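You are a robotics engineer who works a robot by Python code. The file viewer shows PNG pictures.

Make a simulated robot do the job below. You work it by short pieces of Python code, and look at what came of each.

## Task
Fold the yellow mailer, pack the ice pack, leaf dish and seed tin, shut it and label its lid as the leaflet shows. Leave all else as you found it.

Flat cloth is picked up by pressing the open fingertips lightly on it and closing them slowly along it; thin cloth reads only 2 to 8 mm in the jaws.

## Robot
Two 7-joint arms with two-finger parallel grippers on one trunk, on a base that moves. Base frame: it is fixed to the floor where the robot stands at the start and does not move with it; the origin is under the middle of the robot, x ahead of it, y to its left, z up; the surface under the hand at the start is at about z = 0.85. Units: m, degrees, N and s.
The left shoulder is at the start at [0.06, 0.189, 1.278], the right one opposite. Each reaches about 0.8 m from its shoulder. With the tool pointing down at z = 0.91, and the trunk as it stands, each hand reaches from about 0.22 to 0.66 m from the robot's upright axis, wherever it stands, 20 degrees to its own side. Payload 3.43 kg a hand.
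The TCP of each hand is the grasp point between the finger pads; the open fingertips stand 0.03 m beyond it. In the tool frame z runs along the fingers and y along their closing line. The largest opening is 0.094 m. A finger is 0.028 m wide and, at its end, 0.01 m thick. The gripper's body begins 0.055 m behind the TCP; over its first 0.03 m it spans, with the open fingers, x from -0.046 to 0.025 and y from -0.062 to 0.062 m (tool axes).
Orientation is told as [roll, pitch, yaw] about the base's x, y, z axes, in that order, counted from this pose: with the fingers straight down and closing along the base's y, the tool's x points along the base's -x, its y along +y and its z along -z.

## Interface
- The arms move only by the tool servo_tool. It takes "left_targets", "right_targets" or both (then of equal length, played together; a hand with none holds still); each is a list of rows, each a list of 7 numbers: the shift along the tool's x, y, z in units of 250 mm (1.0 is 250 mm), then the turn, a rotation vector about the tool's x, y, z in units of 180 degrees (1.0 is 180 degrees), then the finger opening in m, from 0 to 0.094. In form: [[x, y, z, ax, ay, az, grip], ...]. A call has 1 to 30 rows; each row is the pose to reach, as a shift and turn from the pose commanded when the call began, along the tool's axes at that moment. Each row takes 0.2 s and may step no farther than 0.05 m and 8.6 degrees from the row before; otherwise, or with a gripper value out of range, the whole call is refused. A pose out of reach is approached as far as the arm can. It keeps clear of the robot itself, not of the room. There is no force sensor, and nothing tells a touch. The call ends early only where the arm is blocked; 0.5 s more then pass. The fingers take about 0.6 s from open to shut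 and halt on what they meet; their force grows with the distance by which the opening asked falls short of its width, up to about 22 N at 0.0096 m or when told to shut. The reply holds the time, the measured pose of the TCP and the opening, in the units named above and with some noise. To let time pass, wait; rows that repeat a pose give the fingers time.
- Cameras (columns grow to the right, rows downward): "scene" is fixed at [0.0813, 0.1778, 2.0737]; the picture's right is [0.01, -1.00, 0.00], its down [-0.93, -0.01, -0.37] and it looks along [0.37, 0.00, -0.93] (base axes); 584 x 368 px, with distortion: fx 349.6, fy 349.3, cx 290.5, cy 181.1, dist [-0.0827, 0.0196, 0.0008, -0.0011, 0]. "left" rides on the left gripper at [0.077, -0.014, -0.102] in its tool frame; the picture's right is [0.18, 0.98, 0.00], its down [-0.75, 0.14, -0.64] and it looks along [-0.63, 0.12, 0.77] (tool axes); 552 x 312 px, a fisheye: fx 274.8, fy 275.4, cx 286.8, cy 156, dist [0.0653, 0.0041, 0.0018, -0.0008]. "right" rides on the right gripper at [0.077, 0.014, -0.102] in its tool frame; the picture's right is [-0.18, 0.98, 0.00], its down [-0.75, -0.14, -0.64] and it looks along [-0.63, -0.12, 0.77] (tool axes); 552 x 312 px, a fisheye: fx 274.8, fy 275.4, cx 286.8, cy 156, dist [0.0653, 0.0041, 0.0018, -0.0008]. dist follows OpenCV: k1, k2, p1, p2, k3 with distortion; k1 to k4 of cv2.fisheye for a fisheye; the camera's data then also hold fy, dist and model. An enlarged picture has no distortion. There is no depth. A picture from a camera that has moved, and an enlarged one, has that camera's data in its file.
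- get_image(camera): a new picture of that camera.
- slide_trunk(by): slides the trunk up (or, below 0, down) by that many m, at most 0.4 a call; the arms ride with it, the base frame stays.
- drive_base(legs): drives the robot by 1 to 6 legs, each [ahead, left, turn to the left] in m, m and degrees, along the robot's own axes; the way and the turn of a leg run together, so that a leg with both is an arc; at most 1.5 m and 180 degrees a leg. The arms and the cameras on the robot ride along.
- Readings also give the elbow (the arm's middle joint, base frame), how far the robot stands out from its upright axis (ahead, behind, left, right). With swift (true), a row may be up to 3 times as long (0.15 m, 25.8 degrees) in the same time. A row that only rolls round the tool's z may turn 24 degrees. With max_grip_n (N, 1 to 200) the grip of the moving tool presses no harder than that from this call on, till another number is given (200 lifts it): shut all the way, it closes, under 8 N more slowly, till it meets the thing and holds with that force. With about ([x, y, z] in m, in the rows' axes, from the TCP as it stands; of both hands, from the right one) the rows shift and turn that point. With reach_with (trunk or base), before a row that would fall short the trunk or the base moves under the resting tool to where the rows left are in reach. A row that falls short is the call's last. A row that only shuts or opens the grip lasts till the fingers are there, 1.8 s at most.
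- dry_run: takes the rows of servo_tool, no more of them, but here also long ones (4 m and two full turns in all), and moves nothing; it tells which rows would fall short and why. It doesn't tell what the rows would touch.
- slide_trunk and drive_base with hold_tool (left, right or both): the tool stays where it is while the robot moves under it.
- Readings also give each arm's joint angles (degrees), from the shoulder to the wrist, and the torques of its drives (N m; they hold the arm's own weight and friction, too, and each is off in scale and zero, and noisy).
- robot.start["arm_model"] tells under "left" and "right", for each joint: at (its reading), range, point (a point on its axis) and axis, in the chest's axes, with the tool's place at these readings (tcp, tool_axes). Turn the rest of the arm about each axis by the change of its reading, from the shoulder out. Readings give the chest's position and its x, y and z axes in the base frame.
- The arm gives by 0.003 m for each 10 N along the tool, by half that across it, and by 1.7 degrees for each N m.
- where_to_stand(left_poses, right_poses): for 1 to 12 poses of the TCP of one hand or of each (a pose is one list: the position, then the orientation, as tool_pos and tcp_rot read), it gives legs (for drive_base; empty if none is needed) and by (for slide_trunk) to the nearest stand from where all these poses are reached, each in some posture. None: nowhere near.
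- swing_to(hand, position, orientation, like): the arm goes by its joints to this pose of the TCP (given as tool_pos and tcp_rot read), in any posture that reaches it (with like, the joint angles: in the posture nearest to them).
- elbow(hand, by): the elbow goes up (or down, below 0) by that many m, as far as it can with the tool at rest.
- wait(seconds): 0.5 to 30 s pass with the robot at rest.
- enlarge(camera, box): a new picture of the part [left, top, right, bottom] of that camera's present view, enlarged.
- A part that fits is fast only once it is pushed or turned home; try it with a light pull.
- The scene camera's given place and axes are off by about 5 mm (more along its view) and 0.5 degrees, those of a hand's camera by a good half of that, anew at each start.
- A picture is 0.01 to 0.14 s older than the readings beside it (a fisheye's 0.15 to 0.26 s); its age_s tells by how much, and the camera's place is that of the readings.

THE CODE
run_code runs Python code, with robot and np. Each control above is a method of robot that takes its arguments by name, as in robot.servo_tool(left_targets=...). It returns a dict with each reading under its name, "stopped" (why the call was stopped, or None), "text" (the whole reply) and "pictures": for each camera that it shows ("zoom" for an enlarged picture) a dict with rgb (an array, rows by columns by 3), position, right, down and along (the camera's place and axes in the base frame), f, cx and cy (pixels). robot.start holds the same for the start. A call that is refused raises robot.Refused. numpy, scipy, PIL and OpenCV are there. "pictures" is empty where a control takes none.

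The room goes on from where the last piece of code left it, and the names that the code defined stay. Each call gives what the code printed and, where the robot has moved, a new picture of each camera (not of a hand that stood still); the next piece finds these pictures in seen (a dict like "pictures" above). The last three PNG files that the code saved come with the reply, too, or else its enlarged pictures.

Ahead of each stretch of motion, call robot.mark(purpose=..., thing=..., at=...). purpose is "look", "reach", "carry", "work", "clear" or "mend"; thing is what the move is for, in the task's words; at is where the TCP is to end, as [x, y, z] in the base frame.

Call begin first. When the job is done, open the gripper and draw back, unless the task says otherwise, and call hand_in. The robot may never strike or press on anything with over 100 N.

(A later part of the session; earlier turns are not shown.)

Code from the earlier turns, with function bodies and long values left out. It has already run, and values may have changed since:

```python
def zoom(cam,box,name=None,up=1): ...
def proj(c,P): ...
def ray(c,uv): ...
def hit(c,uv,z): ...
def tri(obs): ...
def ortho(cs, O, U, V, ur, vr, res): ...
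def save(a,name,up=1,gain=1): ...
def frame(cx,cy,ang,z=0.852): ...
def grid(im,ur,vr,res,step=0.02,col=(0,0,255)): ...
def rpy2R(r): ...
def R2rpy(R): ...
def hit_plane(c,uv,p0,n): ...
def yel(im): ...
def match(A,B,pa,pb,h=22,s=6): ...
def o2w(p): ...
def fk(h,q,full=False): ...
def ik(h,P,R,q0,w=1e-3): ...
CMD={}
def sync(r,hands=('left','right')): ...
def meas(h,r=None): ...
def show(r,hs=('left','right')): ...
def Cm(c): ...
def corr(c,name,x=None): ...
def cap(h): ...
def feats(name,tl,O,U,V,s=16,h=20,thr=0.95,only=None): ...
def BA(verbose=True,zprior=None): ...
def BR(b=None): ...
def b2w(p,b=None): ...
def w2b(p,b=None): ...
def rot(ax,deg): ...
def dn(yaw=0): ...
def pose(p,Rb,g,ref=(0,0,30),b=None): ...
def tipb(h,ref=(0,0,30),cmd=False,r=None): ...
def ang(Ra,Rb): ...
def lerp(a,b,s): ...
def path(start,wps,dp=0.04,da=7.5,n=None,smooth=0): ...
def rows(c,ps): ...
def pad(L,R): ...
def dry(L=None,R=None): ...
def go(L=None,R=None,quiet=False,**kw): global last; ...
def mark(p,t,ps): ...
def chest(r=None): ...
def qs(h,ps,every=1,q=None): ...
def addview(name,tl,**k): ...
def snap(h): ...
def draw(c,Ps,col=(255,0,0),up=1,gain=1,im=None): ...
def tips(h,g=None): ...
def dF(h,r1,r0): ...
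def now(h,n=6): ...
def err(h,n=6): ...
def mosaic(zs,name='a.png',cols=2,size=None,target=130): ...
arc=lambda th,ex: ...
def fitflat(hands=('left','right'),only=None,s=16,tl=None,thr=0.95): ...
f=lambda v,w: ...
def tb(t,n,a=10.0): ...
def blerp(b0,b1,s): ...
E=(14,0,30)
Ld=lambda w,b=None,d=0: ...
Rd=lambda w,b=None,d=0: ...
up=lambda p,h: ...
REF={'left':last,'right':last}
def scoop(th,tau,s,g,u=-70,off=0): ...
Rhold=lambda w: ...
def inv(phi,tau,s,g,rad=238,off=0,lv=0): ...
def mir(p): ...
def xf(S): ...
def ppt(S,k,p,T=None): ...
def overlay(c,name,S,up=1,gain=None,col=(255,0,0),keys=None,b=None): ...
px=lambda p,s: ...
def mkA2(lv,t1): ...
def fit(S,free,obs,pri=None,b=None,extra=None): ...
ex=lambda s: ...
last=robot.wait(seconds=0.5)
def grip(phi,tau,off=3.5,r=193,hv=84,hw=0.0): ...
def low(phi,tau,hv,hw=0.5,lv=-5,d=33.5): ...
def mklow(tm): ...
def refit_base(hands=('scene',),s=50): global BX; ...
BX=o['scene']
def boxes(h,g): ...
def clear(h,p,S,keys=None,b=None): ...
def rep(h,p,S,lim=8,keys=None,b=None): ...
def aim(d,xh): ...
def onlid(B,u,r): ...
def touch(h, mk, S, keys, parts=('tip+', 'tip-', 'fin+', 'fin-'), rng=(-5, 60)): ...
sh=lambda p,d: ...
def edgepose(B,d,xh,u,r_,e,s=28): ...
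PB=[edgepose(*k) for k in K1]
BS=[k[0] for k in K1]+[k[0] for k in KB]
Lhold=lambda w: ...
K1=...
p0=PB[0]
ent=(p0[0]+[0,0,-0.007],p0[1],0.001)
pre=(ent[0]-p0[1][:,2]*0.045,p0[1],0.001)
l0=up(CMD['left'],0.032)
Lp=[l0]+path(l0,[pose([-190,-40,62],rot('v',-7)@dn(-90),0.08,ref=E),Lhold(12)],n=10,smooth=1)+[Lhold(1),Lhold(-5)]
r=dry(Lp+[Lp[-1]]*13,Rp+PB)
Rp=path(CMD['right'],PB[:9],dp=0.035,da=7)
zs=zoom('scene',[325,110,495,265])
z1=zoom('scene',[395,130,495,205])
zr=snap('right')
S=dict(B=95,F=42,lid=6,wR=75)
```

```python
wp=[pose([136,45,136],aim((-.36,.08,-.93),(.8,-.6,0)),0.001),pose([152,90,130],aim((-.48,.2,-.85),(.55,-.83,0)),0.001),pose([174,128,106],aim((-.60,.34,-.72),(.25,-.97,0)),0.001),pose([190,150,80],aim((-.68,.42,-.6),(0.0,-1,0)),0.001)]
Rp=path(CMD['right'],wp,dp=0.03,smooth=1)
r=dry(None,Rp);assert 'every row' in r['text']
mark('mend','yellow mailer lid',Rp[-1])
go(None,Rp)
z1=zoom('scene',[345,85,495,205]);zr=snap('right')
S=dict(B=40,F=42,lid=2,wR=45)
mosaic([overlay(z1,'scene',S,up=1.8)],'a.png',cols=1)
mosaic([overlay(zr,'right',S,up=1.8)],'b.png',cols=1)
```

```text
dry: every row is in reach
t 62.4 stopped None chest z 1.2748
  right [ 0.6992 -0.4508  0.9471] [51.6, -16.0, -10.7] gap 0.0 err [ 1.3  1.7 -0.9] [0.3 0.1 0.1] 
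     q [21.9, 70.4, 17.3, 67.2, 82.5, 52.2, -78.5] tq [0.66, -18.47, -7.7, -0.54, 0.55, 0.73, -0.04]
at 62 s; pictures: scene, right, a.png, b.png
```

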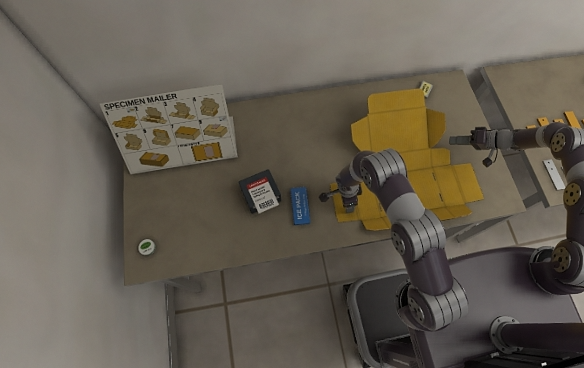

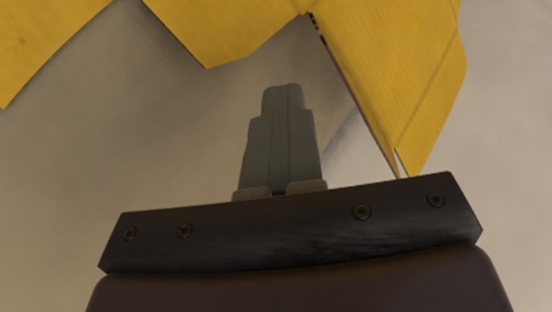

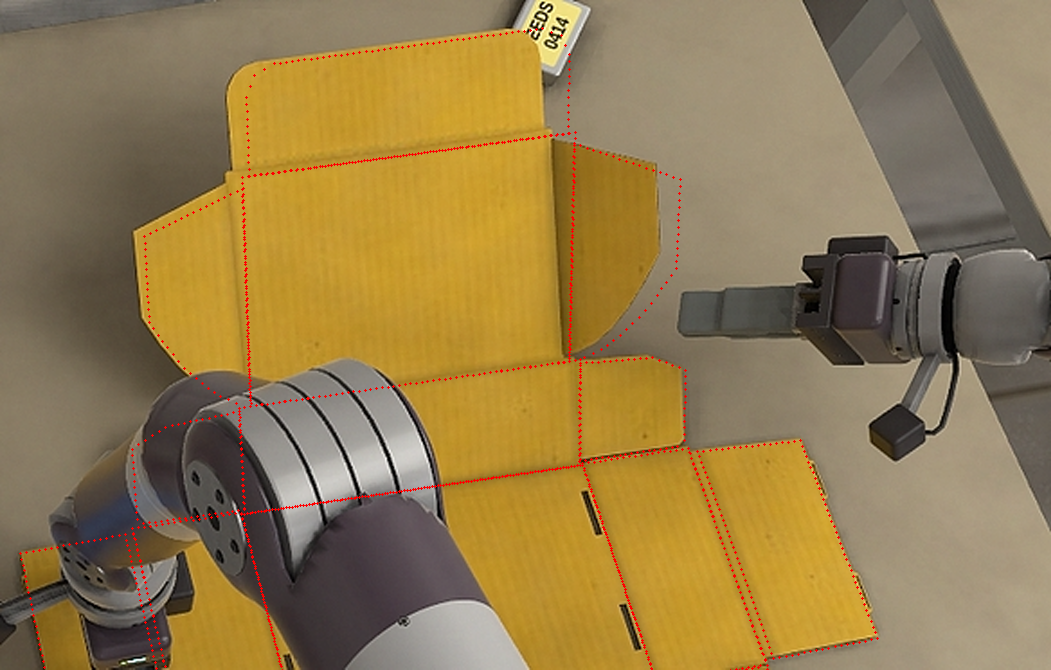

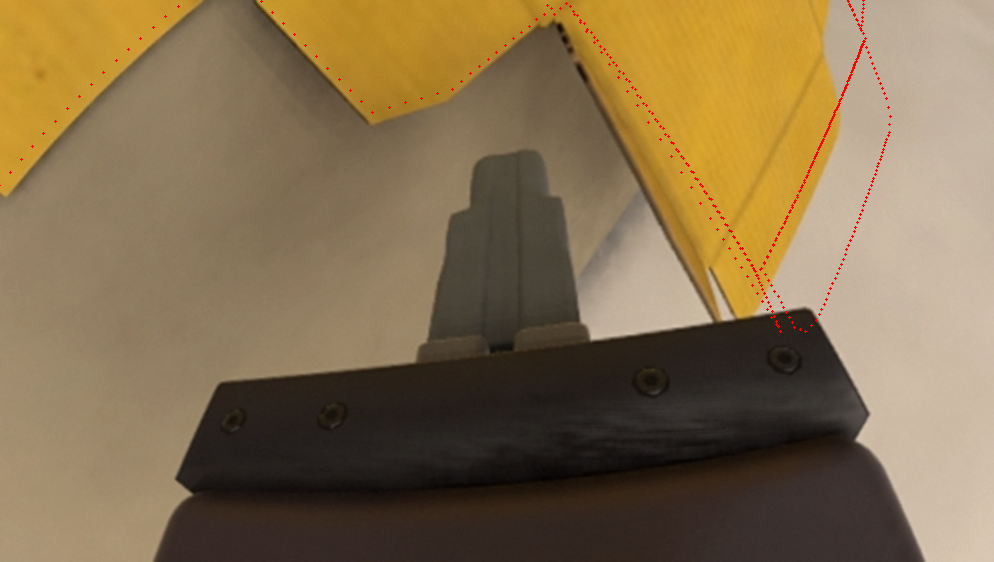

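```python
obs=[(z1,'scene',px(p,1.8),k,q_) for p,k,q_ in(((133,231),'wL',(-181.5,286,2)),((226,171),'lid',(-114,316.4,2)),((551,128),'lid',(114,316.4,2)),((657,164),'wR',(181.5,286,2)),((660,249),'wR',(181.5,227,2)),((681,365),'eBR',(198.5,139.6,2)),((802,439),'IR',(283,75.4,2)),((878,637),'IR',(283,-75.4,2)),((19,552),'IL',(-283,75.4,2)),((581,461),'base',(122,83,2)))]
obs+=[(zr,'right',px(p,1.8),k,q_) for p,k,q_ in(((372,124),'eBR',(198.5,139.6,2)),((558,22),'B',(116,159,2)),((711,266),'lid',(114,316.4,2)),((2,195),'IR',(283,75.4,2)))]
ST=fit(dict(B=32,F=42,wR=45),['du','dv','yaw','B','lid','wR'],obs)
def rebase(S):
    global BX
    pv=np.array([0,81,0.]);c=pv-rot('w',S.get('yaw',0))@pv+[S.get('du',0),S.get('dv',0),0]
    BX=dict(c=b2w(c)[:2],a=BX['a']+S.get('yaw',0));S=dict(S);S.update(du=0,dv=0,yaw=0);return S
ST=rebase(ST)
KB=[(33,(-.72,.42,-.55),(0,-1,0),84,118),(44,(-.72,.36,-.59),(.1,-1,0),84,116),(56,(-.71,.30,-.64),(.25,-.97,0),84,114),(68,(-.69,.24,-.68),(.4,-.9,0),84,112),(80,(-.67,.17,-.72),(.55,-.83,0),84,110),(92,(-.64,.10,-.76),(.7,-.7,0),84,106),(104,(-.58,.04,-.81),(.8,-.6,0),82,100),(116,(-.48,0,-.87),(.88,-.47,0),80,92),(128,(-.36,0,-.93),(.95,-.3,0),76,82),(140,(-.24,0,-.97),(1,-.2,0),72,72),(151,(-.12,0,-1),(1,-.1,0),70,64),(160,(-.06,0,-1),(1,0,0),70,60),(167,(0,0,-1),(1,0,0),70,58)]
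PB=[]
for B,d,xh,u,r_ in KB:
    Rb=aim(d,xh);P,n=onlid(B,u,r_);S=dict(B=B,F=42 if B<165 else 25,wR=ST['wR'])
    p=touch('right',lambda o:pose(P+n*o,Rb,0.001),S,['B','lid'],rng=(-5,70));PB.append(p)
    print(B,w2b(p[0]+p[1]@[0,0,.03]).round(0),rep('right',p,S,10))
```

```text
{'du': 0.2, 'dv': 1.4, 'yaw': 0.1, 'B': 34.5, 'lid': -1.3, 'wR': 44.2} res [0.3 0.9 0.6 0.9 1.8 1.  1.8 1.6 1.  1.8 1.6 2.4 2.2 1.2]
33 [ 84. 210.  19.] body/wR:-25 car+/wR:-6 car+/lid:-3 fin+/lid:-0 fin+/wR:1 body/eBR:2 motor/wR:4 tip-/table:7 body/table:10
44 [ 84. 202.  42.] body/wR:-26 car+/wR:-6 car+/lid:-4 fin+/wR:-0 fin+/lid:-0 motor/wR:7 wrist/wR:8 fin-/lid:10
56 [ 84. 188.  66.] body/wR:-25 car+/wR:-5 car+/lid:-5 wrist/wR:-3 fin+/lid:0 fin+/wR:0 body/lid:6 motor/wR:9 cam/wR:10
68 [ 84. 166.  87.] body/wR:-26 wrist/wR:-5 car+/lid:-4 car+/wR:-4 body/lid:-3 cam/wR:-2 fin+/wR:-0 fin+/lid:-0
80 [ 84. 137. 103.] body/wR:-24 body/lid:-9 car+/lid:-4 cam/wR:-4 car+/wR:-3 fin+/lid:-0 fin+/wR:-0 wrist/wR:2
92 [ 84. 104. 108.] body/wR:-19 body/lid:-14 car+/lid:-3 car+/wR:-2 cam/wR:-1 body/tuck:-1 fin+/lid:0 fin+/wR:0 tip+/lid:7
104 [ 82.  75. 103.] body/wR:-14 body/lid:-14 fin+/lid:-0 tip+/lid:0 car+/wR:1 car+/lid:1 fin+/wR:5 body/tuck:6 tip-/lid:7 fin-/lid:9
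116 [80. 55. 91.] body/wR:-5 body/lid:-5 tip+/lid:0 fin+/lid:4 tip-/lid:7
128 [76. 41. 74.] tip+/lid:-0 tip-/lid:7 tip+/B:7 fin+/lid:7 tip-/B:7 body/lid:8 body/wR:8
140 [72. 33. 56.] tip+/lid:0 tip+/B:2 tip-/B:6 tip-/lid:8
151 [70. 29. 39.] tip+/B:0 tip+/lid:2 tip-/B:5
160 [70. 26. 27.] tip+/B:0 tip-/B:4 tip+/lid:6
167 [70. 25. 17.] tip+/B:0 tip-/B:3 tip+/lid:8
at 62 s; pictures: none, as the robot has not moved
```

```python
def edgepose(B,d,xh,r_,s):
    Rb=aim(d,xh);C,n=onlid(B,114,r_);t=np.radians(B);e=np.array([0,np.cos(t),np.sin(t)]);m=np.cross(Rb[:,2],e);m/=np.linalg.norm(m);m*=np.sign(m@n)
    return touch('right',lambda o:pose(C+m*o+Rb[:,2]*s,Rb,0.001),dict(B=B),['B','lid'],rng=(-5,35))
K1=[(33.5,(-.74,.42,-.53),(.1,-1,0),104,32),(44,(-.75,.35,-.56),(.3,-.95,0),106,34),(56,(-.74,.28,-.61),(.5,-.87,0),110,35),(68,(-.72,.21,-.66),(.7,-.7,0),114,35),(80,(-.70,.14,-.70),(.85,-.5,0),118,35),(92,(-.66,.08,-.75),(.9,-.4,0),120,36)]
PB1=[edgepose(*k) for k in K1]
K2=[(104,(-.58,.03,-.81),(.92,-.38,0),90,90),(116,(-.48,0,-.87),(.95,-.3,0),84,85),(128,(-.36,0,-.93),(.97,-.25,0),78,78),(140,(-.24,0,-.97),(1,-.2,0),72,70),(151,(-.12,0,-1),(1,-.1,0),70,64),(160,(-.06,0,-1),(1,0,0),70,60),(167,(0,0,-1),(1,0,0),70,58)]
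PB2=[]
for B,d,xh,u,r_ in K2:
    Rb=aim(d,xh);P,n=onlid(B,u,r_);PB2.append(touch('right',lambda o:pose(P+n*o,Rb,0.001),dict(B=B),['B','lid'],rng=(-5,40)))
for k,p in zip(K1+K2,PB1+PB2): print(k[0],w2b(p[0]+p[1]@[0,0,.03]).round(0),rep('right',p,dict(B=k[0],F=42,wR=44),10))
ent=(PB1[0][0]+[0,0,-0.005],PB1[0][1],0.001);pre=(ent[0]-ent[1][:,2]*0.05+[0,0,-0.004],ent[1],0.001)
Ra=path(CMD['right'],[pre,ent],dp=0.025,smooth=1)
for p in Ra: print(w2b(p[0]+p[1]@[0,0,.03]).round(0),rep('right',p,ST,12))
Rb_=path(ent,PB1+PB2[:2],dp=0.025,da=7)
dry(None,Ra+Rb_+PB2[2:]);
```

```text
33.5 [105. 190.  28.] body/wR:-6 car+/wR:-3 body/eBR:-3 fin+/lid:-0 fin+/wR:0 motor/wR:7 car-/eBR:7
44 [103. 180.  44.] body/wR:-15 car+/wR:-3 fin+/lid:0 fin+/wR:0 motor/wR:7 body/eBR:10
56 [101. 166.  61.] body/wR:-26 car+/wR:-2 fin+/lid:0 fin+/wR:1 motor/wR:7
68 [100. 147.  77.] body/wR:-26 car+/wR:0 fin+/lid:0 fin+/wR:0 motor/wR:5 wrist/wR:5 tip+/wR:8 car+/lid:8 tip+/lid:8
80 [ 97. 125.  89.] body/wR:-21 fin+/lid:0 fin+/wR:1 car+/wR:3 car+/lid:4 motor/wR:5 motor/lid:6 tip+/wR:7 tip+/lid:7
92 [ 92. 101.  95.] body/wR:-16 fin+/lid:-0 fin+/wR:-0 body/lid:3 car+/lid:4 car+/wR:4 tip+/lid:5 tip+/wR:6 motor/lid:9 motor/wR:10
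104 [90. 77. 93.] body/lid:-10 body/wR:-10 fin+/lid:0 tip+/lid:1 fin+/wR:2 tip+/wR:7 car+/lid:8 car+/wR:8
116 [84. 58. 84.] body/wR:-3 body/lid:-3 tip+/lid:0 fin+/lid:3 tip+/B:7 tip-/lid:8 tip-/B:9 fin+/wR:10
128 [78. 44. 71.] tip+/lid:-0 tip+/B:4 tip-/B:7 tip-/lid:7 fin+/lid:7 body/lid:7 body/wR:8
140 [72. 34. 54.] tip+/B:-0 tip+/lid:-0 tip-/B:6 tip-/lid:9
151 [70. 29. 39.] tip+/B:0 tip+/lid:2 tip-/B:5
160 [70. 26. 27.] tip+/B:0 tip-/B:4 tip+/lid:6
167 [70. 25. 17.] tip+/B:0 tip-/B:3 tip+/lid:8
[173. 156.  68.] 
[156. 163.  56.] tip-/eBR:9 fin-/eBR:9
[139. 171.  44.] fin-/eBR:6 fin+/wR:8 tip-/eBR:9 fin+/eBR:11 tip+/eBR:12
[122. 180.  34.] car-/eBR:3 body/eBR:6 fin+/wR:6 fin-/eBR:6 car+/wR:7 fin+/lid:8 body/wR:10 tip+/lid:11 tip+/wR:11 fin+/eBR:11
[105. 190.  23.] body/wR:-7 body/eBR:-5 car+/wR:-1 car-/eBR:4 fin+/lid:4 fin+/wR:4 motor/wR:11 tip-/table:11 body/table:11 fin-/eBR:12 car+/eBR:12
dry: every row is in reach
at 62 s; pictures: scene
```

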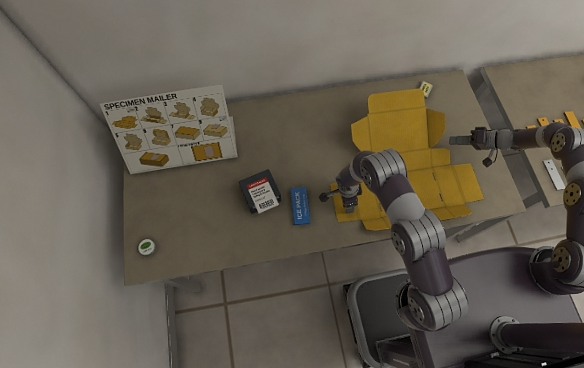

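```python
K1=[(33.5,(-.74,.42,-.53),(.05,-1,0),117,34),(44,(-.75,.35,-.56),(.25,-.97,0),116,36),(56,(-.74,.28,-.61),(.5,-.87,0),116,37),(68,(-.72,.21,-.66),(.7,-.7,0),117,37),(80,(-.70,.14,-.70),(.85,-.5,0),118,37),(92,(-.66,.08,-.75),(.9,-.4,0),120,38)]
PB1=[edgepose(*k) for k in K1]
ent=(PB1[0][0]+[0,0,-0.003],PB1[0][1],0.001);pre=(ent[0]-ent[1][:,2]*0.05+[0,0,-0.004],ent[1],0.001)
Ra=path(CMD['right'],[pre,ent],dp=0.025,smooth=1)
for p in Ra: print(w2b(p[0]+p[1]@[0,0,.03]).round(0),rep('right',p,ST,12))
Rb_=path(ent,PB1+PB2[:2],dp=0.025,da=7)
r=dry(None,Ra+Rb_);assert 'every row' in r['text']
mark('work','yellow mailer back wall',Rb_[-1])
go(None,Ra+Rb_)
z1=zoom('scene',[345,115,495,225]);zr=snap('right')
S=dict(B=116,F=42,lid=0,wR=50)
mosaic([overlay(z1,'scene',S,up=1.6)],'a.png',cols=1)
mosaic([overlay(zr,'right',S,up=1.6)],'b.png',cols=1)
```

```text
[173. 159.  71.] 
[155. 171.  62.] fin+/wR:12
[138. 182.  52.] fin+/wR:6 tip+/wR:11
[121. 192.  42.] car+/wR:0 fin+/wR:4 body/wR:4 fin+/lid:7 tip+/lid:9 body/eBR:9 tip+/wR:9
[103. 202.  31.] body/wR:-13 car+/wR:-2 fin+/lid:2 fin+/wR:3 body/eBR:5 motor/wR:10
dry: every row is in reach
t 66.5 stopped None chest z 1.2763
  right [ 0.6077 -0.3536  0.9626] [10.7, -27.3, 76.4] gap 0.0 err [ 3.4 -0.2  2.1] [0.3 0.  0.3] 
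     q [2.6, 56.1, 18.6, 80.7, 53.0, 37.4, -117.3] tq [-0.83, -15.12, -6.99, 0.3, 0.02, 1.14, 0.1]
at 67 s; pictures: scene, right, a.png, b.png
```

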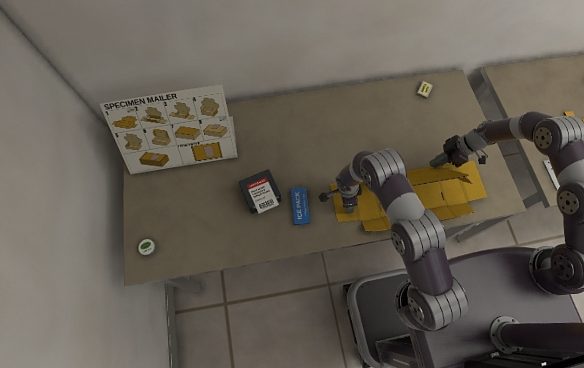

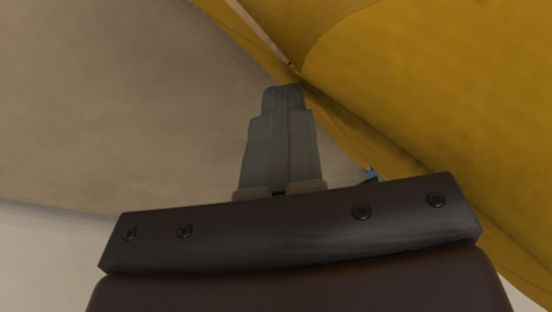

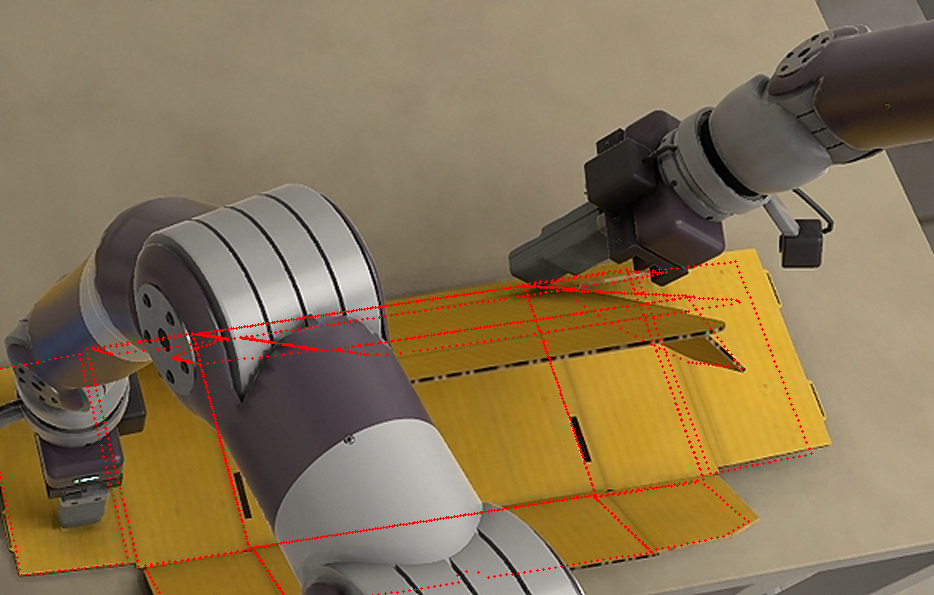

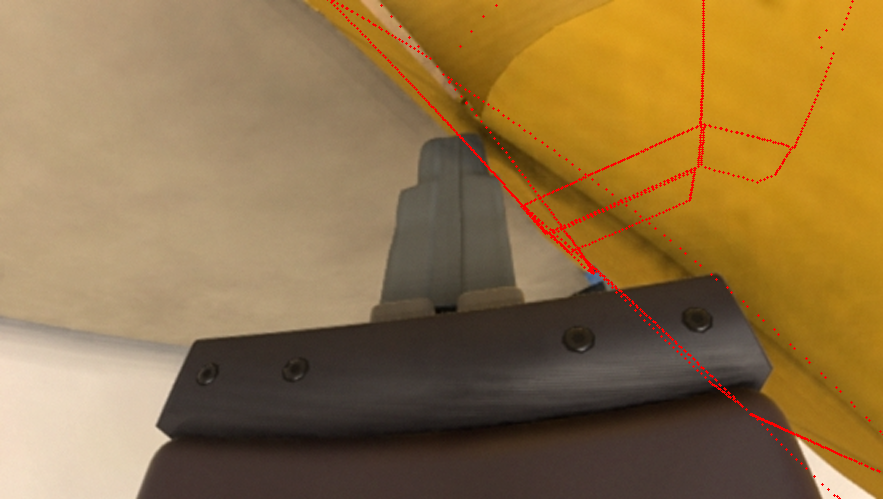

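```python
obs=[(z1,'scene',px(p,1.6),k,q_) for p,k,q_ in(((751,249),'IR',(283,75.4,2)),((831,444),'IR',(283,-75.4,2)),((759,517),'eFR',(198.5,-139.6,2)),((724,324),'tuck',(103,381,1)),((742,372),'wR',(181.5,286,1)),((582,440),'base',(118.5,-43,2)),((19,574),'IL',(-283,-75.4,2)),((709,476),'SR',(202,-82,2)),((243,496),'base',(-118.5,-43,2)))]
obs+=[(zr,'right',px(p,1.6),k,q_) for p,k,q_ in(((465,101),'B',(116,159,0)),)]
S=fit(dict(B=116,F=42,wR=50),['du','dv','dw','yaw','roll','pitch','B','lid','wR'],obs,extra=lambda s:[(ppt(s,'base',(-124,-81))[0,2]-1)*2,(ppt(s,'base',(-124,81))[0,2]-1)*.7])
print(ppt(S,'base',[(124,81),(124,-81)]),tipb('right'))
```

```text
{'du': 0.4, 'dv': -0.6, 'dw': 6.5, 'yaw': -0.4, 'roll': -3.2, 'pitch': -0.1, 'B': 118.0, 'lid': 1.1, 'wR': 46.6} res [1.5 2.  1.6 1.  0.3 2.3 1.5 4.6 1.5 0.6]
[[124.2485  79.4932  14.4017]
 [123.0958 -82.5024  14.7186]] [84.5431 60.9772 86.405 ]
at 67 s; pictures: none, as the robot has not moved
```

```python
Rp=path(CMD['right'],PB2[2:],dp=0.014,da=5)
r=dry(None,Rp);assert 'every row' in r['text']
mark('work','yellow mailer back wall',Rp[-1])
go(None,Rp[:-2])
tq=last['right_joint torques'];e=(meas('right')[0]-CMD['right'][0])*1000;print(e)
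if np.linalg.norm(e)<5: go(None,Rp[-2:])
z1=zoom('scene',[345,140,495,260]);zr=snap('right')
S=dict(B=167,F=35,lid=0,wR=40)
mosaic([overlay(z1,'scene',S,up=1.6)],'a.png',cols=1)
mosaic([overlay(snap('left'),'left',S,up=1.2),overlay(zr,'right',S,up=1.2)],'b.png')
```

```text
dry: every row is in reach
t 69.3 stopped None chest z 1.277
  right [ 0.5747 -0.3339  0.9254] [0.2, -5.9, 94.2] gap 0.0 err [ 3.2 -1.   8.8] [-0.4 -0.4  0.5] 
     q [-11.4, 58.9, 14.0, 87.3, 17.6, 19.1, -88.6] tq [-1.46, -5.89, -1.87, 1.22, 0.52, 0.23, 0.07]
[ 3.1927 -0.998   8.8204]
at 70 s; pictures: scene, right, a.png, b.png
```

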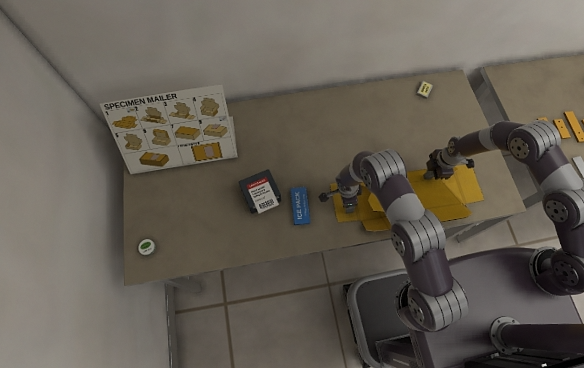

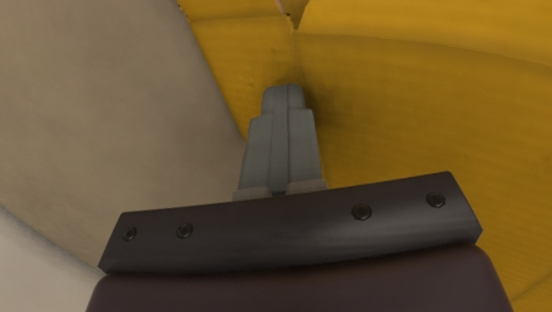

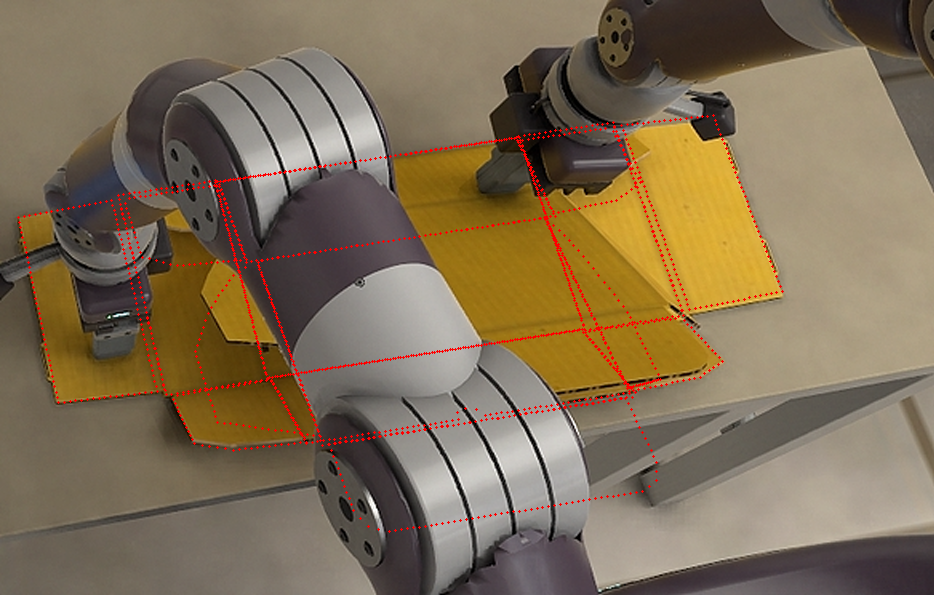

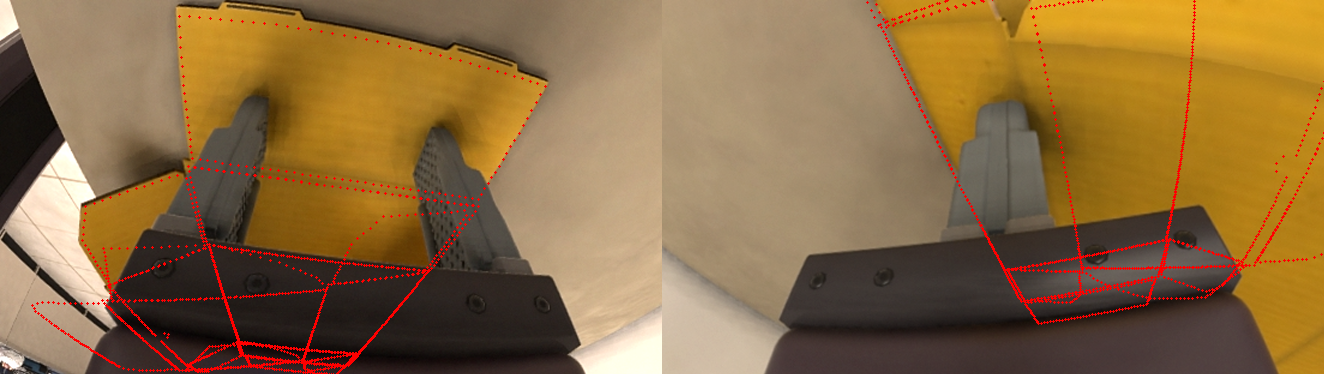

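```python
obs=[(z1,'scene',px(p,1.6),k,q_) for p,k,q_ in(((783,297),'IR',(283,-75.4,2)),((690,372),'tuck',(90,387,1)),((708,362),'tuck',(106,375,1)),((202,291),'wL',(-181.5,227,1)),((226,341),'wL',(-181.5,286,1)),((650,153),'eBR',(198.5,139.6,1)),((57,403),'IL',(-283,-75.4,2)))]
obs+=[(zr,'right',px(np.array(p)-[662,0],1.2),k,q_) for p,k,q_ in(((1012,38),'B',(116,159,0)),)]
S=fit(dict(B=140,F=42,wR=45),['du','dv','yaw','B','lid'],obs)
print(tipb('right'),rep('right',(*meas('right'),0.0),S,8))
mosaic([overlay(z1,'scene',S,up=1.2),zoom('right',[150,0,330,130])],'a.png',cols=2)
```

```text
{'du': -0.2, 'dv': -2.8, 'yaw': -0.4, 'B': 138.3, 'lid': 6.4} res [0.4 2.2 1.8 1.  0.7 4.  0.5 4. ]
[71.6827 31.4692 45.5591] tip+/B:-4 tip+/lid:-1 tip-/B:0 fin+/lid:6
at 72 s; pictures: a.png
```

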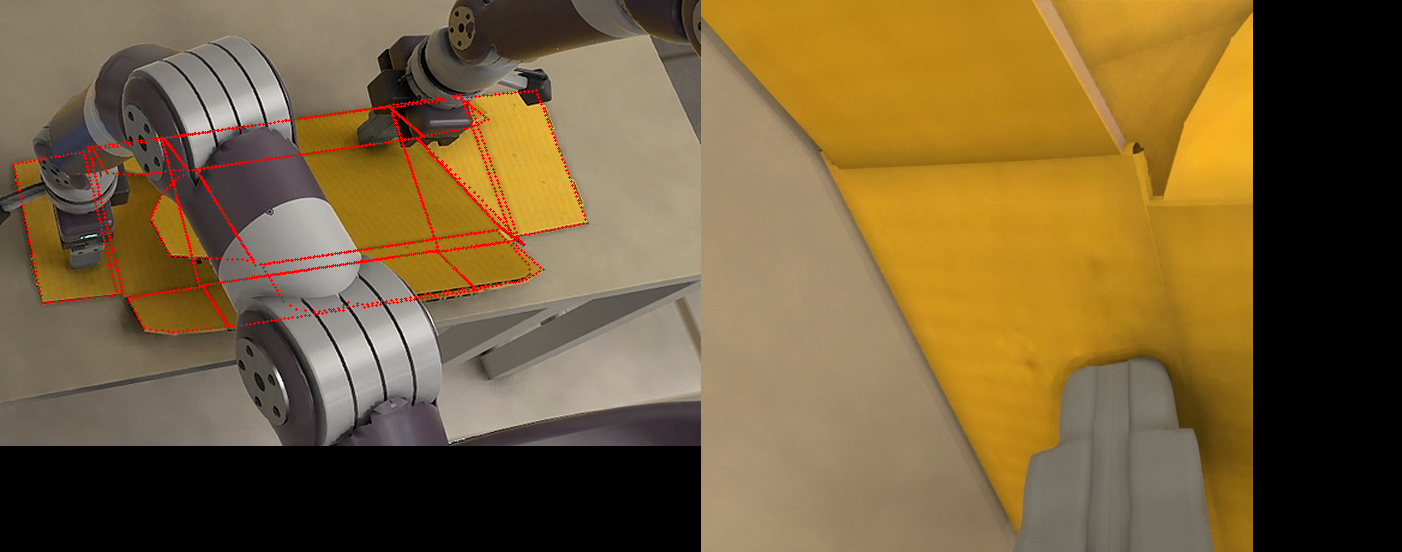

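```python
Rp=path(CMD['right'],[PB2[3],PB2[2],PB2[1],PB2[0],PB1[5],PB1[4]],dp=0.025,da=7)
mark('clear','yellow mailer back wall',Rp[-1])
go(None,Rp)
z1=zoom('scene',[345,100,495,220]);zr=snap('right')
S=dict(B=80,F=42,lid=2,wR=55)
mosaic([overlay(z1,'scene',S,up=1.2),overlay(zr,'right',S,up=1.2)],'b.png')
```

```text
t 74.2 stopped None chest z 1.275
  right [ 0.672  -0.3598  0.9581] [24.6, -39.7, 51.9] gap 0.0 err [ 2.1  1.7 -0.9] [0.1 0.2 0.1] 
     q [9.9, 68.9, 15.1, 64.9, 65.5, 51.7, -112.4] tq [0.51, -18.25, -8.15, -0.77, 0.43, 0.58, 0.0]
at 74 s; pictures: scene, right, b.png
```

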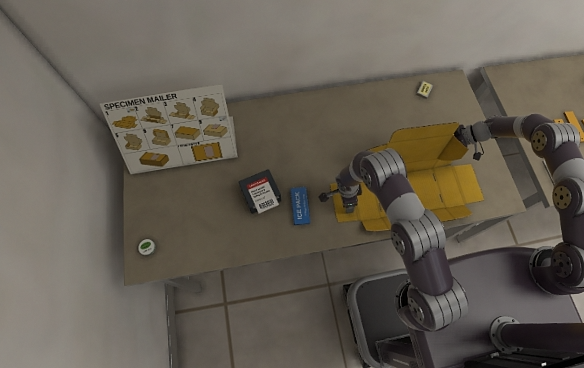

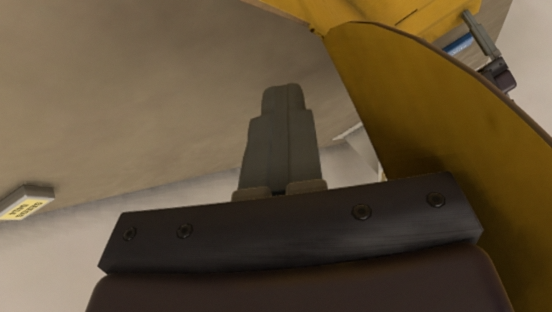

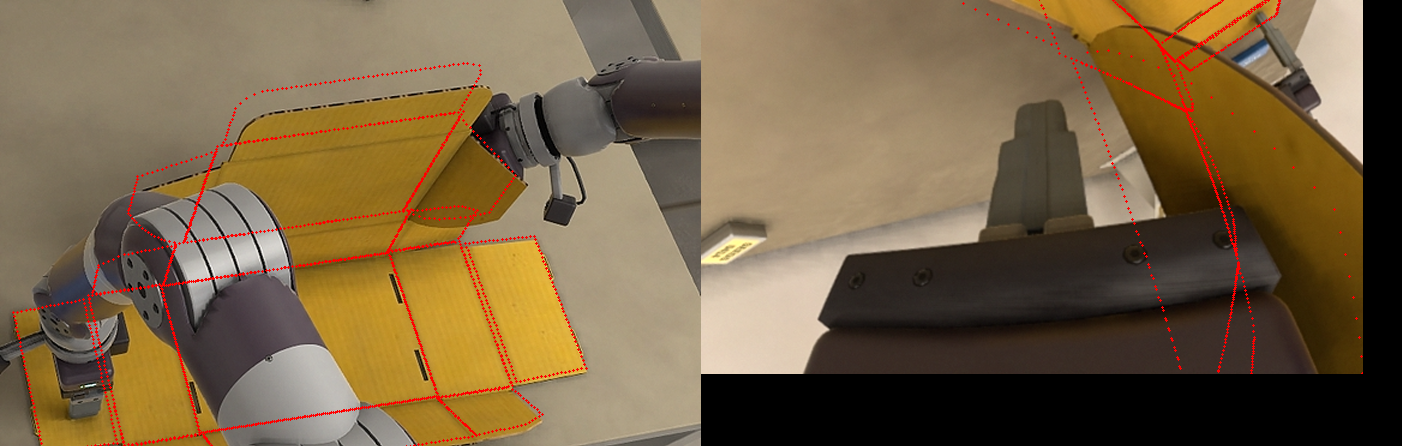

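```python
print(tipb('right'))
Rb=aim((-.6,.16,-.78),(.8,-.6,0))
Rp=path(CMD['right'],[pose([150,135,92],aim((-.68,.14,-.72),(.85,-.5,0)),0.001),pose([190,140,62],Rb,0.001)],dp=0.025,smooth=1)
for p in Rp: print(rep('right',p,dict(B=70,F=42,wR=45),10))
mark('reach','yellow mailer back right ear',Rp[-1])
go(None,Rp)
z1=zoom('scene',[345,100,495,220]);zr=snap('right')
S=dict(B=75,F=42,lid=2,wR=45)
mosaic([overlay(z1,'scene',S,up=1.2),overlay(zr,'right',S,up=1.2)],'b.png')
```

```text
[ 93.8434 127.7955  87.113 ]
body/wR:-14 motor/wR:-2 fin+/wR:-2 car+/wR:0 fin+/lid:1 tip+/lid:2 tip+/wR:3
body/wR:-4
body/wR:7


t 76.2 stopped None chest z 1.275
  right [ 0.6984 -0.4502  0.9358] [20.3, -33.7, 50.4] gap 0.0 err [1.1 0.  0.3] [0.2 0.1 0.3] 
     q [18.0, 75.0, 11.0, 57.6, 52.7, 51.7, -103.4] tq [0.58, -18.55, -8.48, -1.06, 0.39, 0.44, 0.06]
at 76 s; pictures: scene, right, b.png
```

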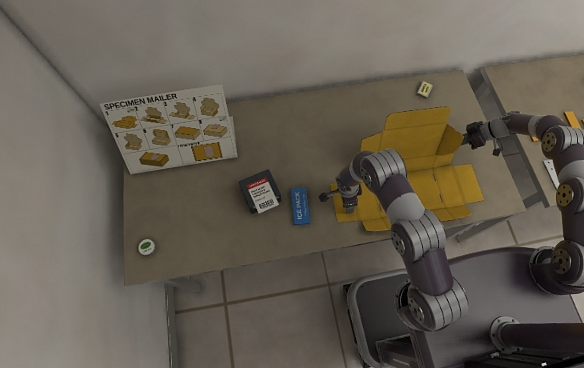

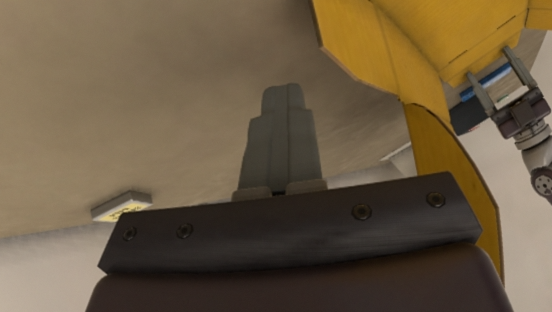

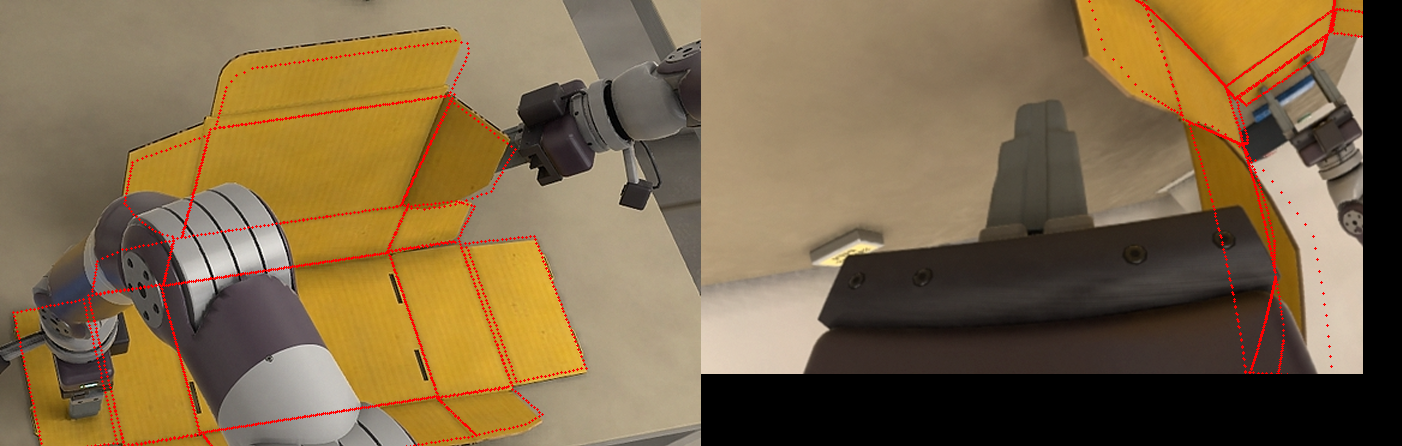

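```python
obs=[(z1,'scene',px(p,1.2),k,q_) for p,k,q_ in(((128,152),'wL',(-181.5,286,1)),((204,118),'lid',(-114,316.4,1)),((447,84),'lid',(114,316.4,1)),((509,136),'wR',(181.5,286,1)),((470,201),'eBR',(198.5,139.6,1)),((535,237),'IR',(283,75.4,2)),((587,368),'IR',(283,-75.4,2)),((12,313),'IL',(-283,75.4,2)),((41,442),'IL',(-283,-75.4,2)),((543,414),'eFR',(198.5,-139.6,1)))]
obs+=[(zr,'right',px(np.array(p)-[701,0],1.2),k,q_) for p,k,q_ in(((1085,57),'eBR',(198.5,139.6,0)),((1184,120),'B',(116,159,1)))]
ST=fit(dict(B=72,F=42,wR=45),['du','dv','yaw','B','lid','wR','F'],obs);ST=rebase(ST)
def earpose(key,al,S,d,xh,a=58,h=26,hand='right',g=0.001,side=1):
    s=dict(S);s[key]=al;sg=1 if key[-1]=='R' else -1;fb=1 if key[1]=='B' else -1
    R_,t_=xf(s)[key];P=ppt(s,key,(sg*(121.5+a),fb*(81+h),1))[0];n=-R_[:,2]*side;Rb=aim(d,xh)
    return touch(hand,lambda o:pose(P+n*o,Rb,g),s,[key],rng=(-30,60))
S=dict(ST);S['B']=78
KE=[(0,(-.55,.16,-.82),(.75,-.65,0)),(20,(-.50,.24,-.83),(.65,-.75,0)),(40,(-.42,.32,-.85),(.5,-.87,0)),(60,(-.32,.40,-.86),(.35,-.94,0)),(80,(-.22,.45,-.87),(.2,-1,0)),(100,(-.12,.45,-.88),(.05,-1,0)),(118,(-.05,.42,-.9),(-.1,-1,0)),(132,(0,.40,-.92),(-.2,-1,0))]
PE=[earpose('eBR',al,S,d,xh,a=55,h=24) for al,d,xh in KE]
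for k,p in zip(KE,PE): print(k[0],w2b(p[0]+p[1]@[0,0,.03]).round(0),rep('right',p,dict(S,eBR=k[0]),14))
```

```text
{'du': -0.3, 'dv': 1.2, 'yaw': -0.3, 'B': 71.2, 'lid': 3.0, 'wR': 43.3, 'F': 42.6} res [1.3 1.3 0.5 1.1 3.1 1.8 1.7 3.5 6.3 1.9 3.4 4.7]
0 [176. 122.  17.] fin+/eBR:0 car+/eBR:6 tip-/table:7 tip+/table:10 tip+/eBR:13
20 [183.  94.  23.] fin+/eBR:-0 tip+/eBR:8 car+/eBR:11 tip-/table:13 tip-/SR:13
40 [179.  69.  28.] fin+/eBR:-0 tip+/eBR:6 fin-/eBR:14
60 [166.  49.  32.] fin+/eBR:-0 tip+/eBR:6
80 [146.  36.  35.] fin+/eBR:0 tip+/eBR:4
100 [125.  31.  36.] fin+/eBR:0 tip+/eBR:1 tip-/eBR:11 fin-/eBR:14
118 [108.  32.  36.] tip+/eBR:-0 fin+/eBR:1 tip-/eBR:9
132 [95. 37. 35.] tip+/eBR:-0 fin+/eBR:3 tip-/eBR:9
at 76 s; pictures: none, as the robot has not moved
```

```python
KE=[(0,74,22,(-.55,.16,-.82),(.75,-.65,0)),(18,84,18,(-.50,.24,-.83),(.65,-.75,0)),(38,88,15,(-.42,.32,-.85),(.5,-.87,0)),(58,88,13,(-.33,.38,-.86),(.35,-.94,0)),(78,85,10,(-.25,.40,-.88),(.2,-1,0)),(98,78,5,(-.18,.38,-.9),(.05,-1,0)),(114,73,0,(-.15,.36,-.92),(-.1,-1,0)),(126,70,-2,(-.14,.34,-.93),(-.2,-1,0))]
PE=[earpose('eBR',al,dict(ST,B=B),d,xh,a=52,h=h) for al,B,h,d,xh in KE]
PE[0]=(PE[0][0]+(BR()@[0,.004,.003]),PE[0][1],0.001)
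for k,p in zip(KE,PE): print(k[0],w2b(p[0]+p[1]@[0,0,.03]).round(0),rep('right',p,dict(ST,B=k[1],eBR=k[0]),14))
Rp=path(CMD['right'],PE,dp=0.02,da=7)
r=dry(None,Rp);assert 'every row' in r['text']
mark('work','yellow mailer back right ear',Rp[-1])
go(None,Rp)
z1=zoom('scene',[345,100,495,220]);zr=snap('right')
S=dict(ST,B=70,eBR=126)
mosaic([overlay(z1,'scene',S,up=1.2),overlay(zr,'right',S,up=1.2)],'b.png')
```

```text
0 [174. 130.  14.] car+/eBR:2 fin+/eBR:3 tip-/table:4 tip+/table:7
18 [180.  94.  18.] fin+/eBR:0 car+/eBR:6 tip-/table:8 tip+/eBR:8 tip-/SR:9 tip+/SR:9 tip+/table:11 fin-/eBR:14
38 [176.  67.  16.] fin+/eBR:0 tip-/SR:5 tip+/eBR:6 car+/eBR:6 tip-/table:7 tip+/SR:8 tip+/table:10 tip-/sR:13 fin-/eBR:13
58 [166.  48.  15.] fin+/eBR:0 tip-/SR:5 tip+/eBR:5 motor/wR:6 car+/eBR:6 tip-/table:7 tip+/SR:7 tip+/table:9
78 [147.  34.  15.] fin+/eBR:0 tip+/eBR:3 tip-/SR:5 car+/eBR:5 tip-/table:7 tip+/SR:7 tip+/table:9 tip-/eBR:14
98 [127.  30.  17.] fin+/eBR:0 tip+/eBR:0 car+/eBR:5 tip-/SR:8 tip+/SR:10 tip-/table:10 tip+/base:10 tip-/base:10 tip-/eBR:11 tip+/table:12 fin-/eBR:14
114 [112.  31.  16.] tip+/eBR:0 fin+/eBR:2 tip-/base:8 tip-/SR:9 tip-/table:10 tip-/eBR:10 tip+/base:10 car+/eBR:11 tip+/table:12
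126 [101.  34.  16.] tip+/eBR:-0 fin+/eBR:5 tip-/base:8 tip-/eBR:9 tip-/table:10 tip+/base:10 tip+/table:12
dry: every row is in reach
t 79.2 stopped None chest z 1.272
  right [ 0.5723 -0.3642  0.8936] [13.3, -17.3, -7.1] gap 0.0 err [ 0.1  0.3 -0.3] [ 0.3  0.  -0. ] 
     q [-8.2, 37.5, 60.4, 70.2, 153.9, 10.4, -129.5] tq [-0.27, -14.26, -6.71, -0.14, 0.02, 0.57, -0.06]
at 79 s; pictures: scene, right, b.png
```

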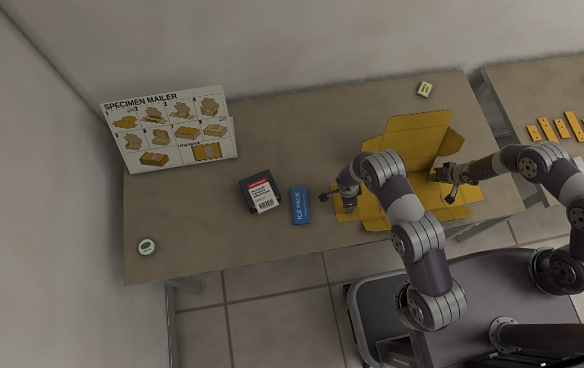

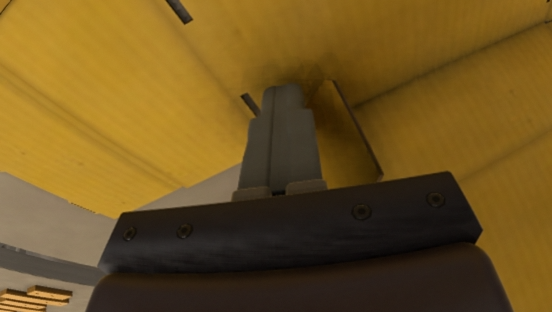

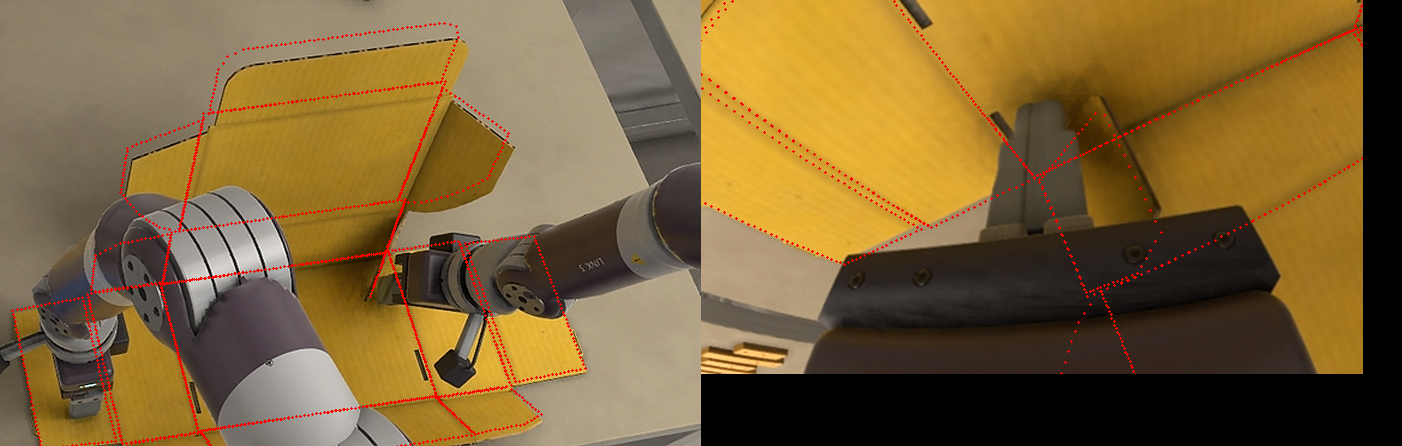

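```python
KE=[(134,74,-2,(-.18,.30,-.94),(-.2,-1,0)),(143,73,-2,(-.20,.26,-.94),(-.2,-1,0))]
PE=[earpose('eBR',al,dict(ST,B=B),d,xh,a=55,h=h) for al,B,h,d,xh in KE]
for k,p in zip(KE,PE): print(k[0],w2b(p[0]+p[1]@[0,0,.03]).round(0),rep('right',p,dict(ST,B=k[1],eBR=k[0]),14))
Rp=path(CMD['right'],PE,dp=0.008,da=7)
r=dry(None,Rp);assert 'every row' in r['text']
mark('work','yellow mailer back right ear',Rp[-1])
go(None,Rp)
z1=zoom('scene',[345,100,495,220]);zr=snap('right')
S=dict(ST,B=73,eBR=143)
mosaic([overlay(z1,'scene',S,up=1.2),overlay(zr,'right',S,up=1.2)],'b.png')
```

```text
134 [93. 33. 13.] tip+/eBR:-0 tip-/base:5 fin+/eBR:5 tip-/table:7 tip+/base:7 tip-/eBR:7 tip+/table:9
143 [86. 38. 12.] tip+/eBR:-0 tip-/base:4 tip-/eBR:6 fin+/eBR:6 tip-/table:6 tip+/base:7 tip+/table:9
dry: every row is in reach
t 80.9 stopped None chest z 1.272
  right [ 0.5781 -0.3504  0.8909] [15.6, -12.0, -6.0] gap 0.0 err [ 0.9 -0.3  0.7] [0.5 0.  0.4] 
     q [-7.5, 51.2, 36.1, 83.2, 129.7, 12.0, -106.3] tq [0.96, -15.12, -7.44, -0.2, 0.02, 0.34, 0.02]
at 81 s; pictures: scene, right, b.png
```

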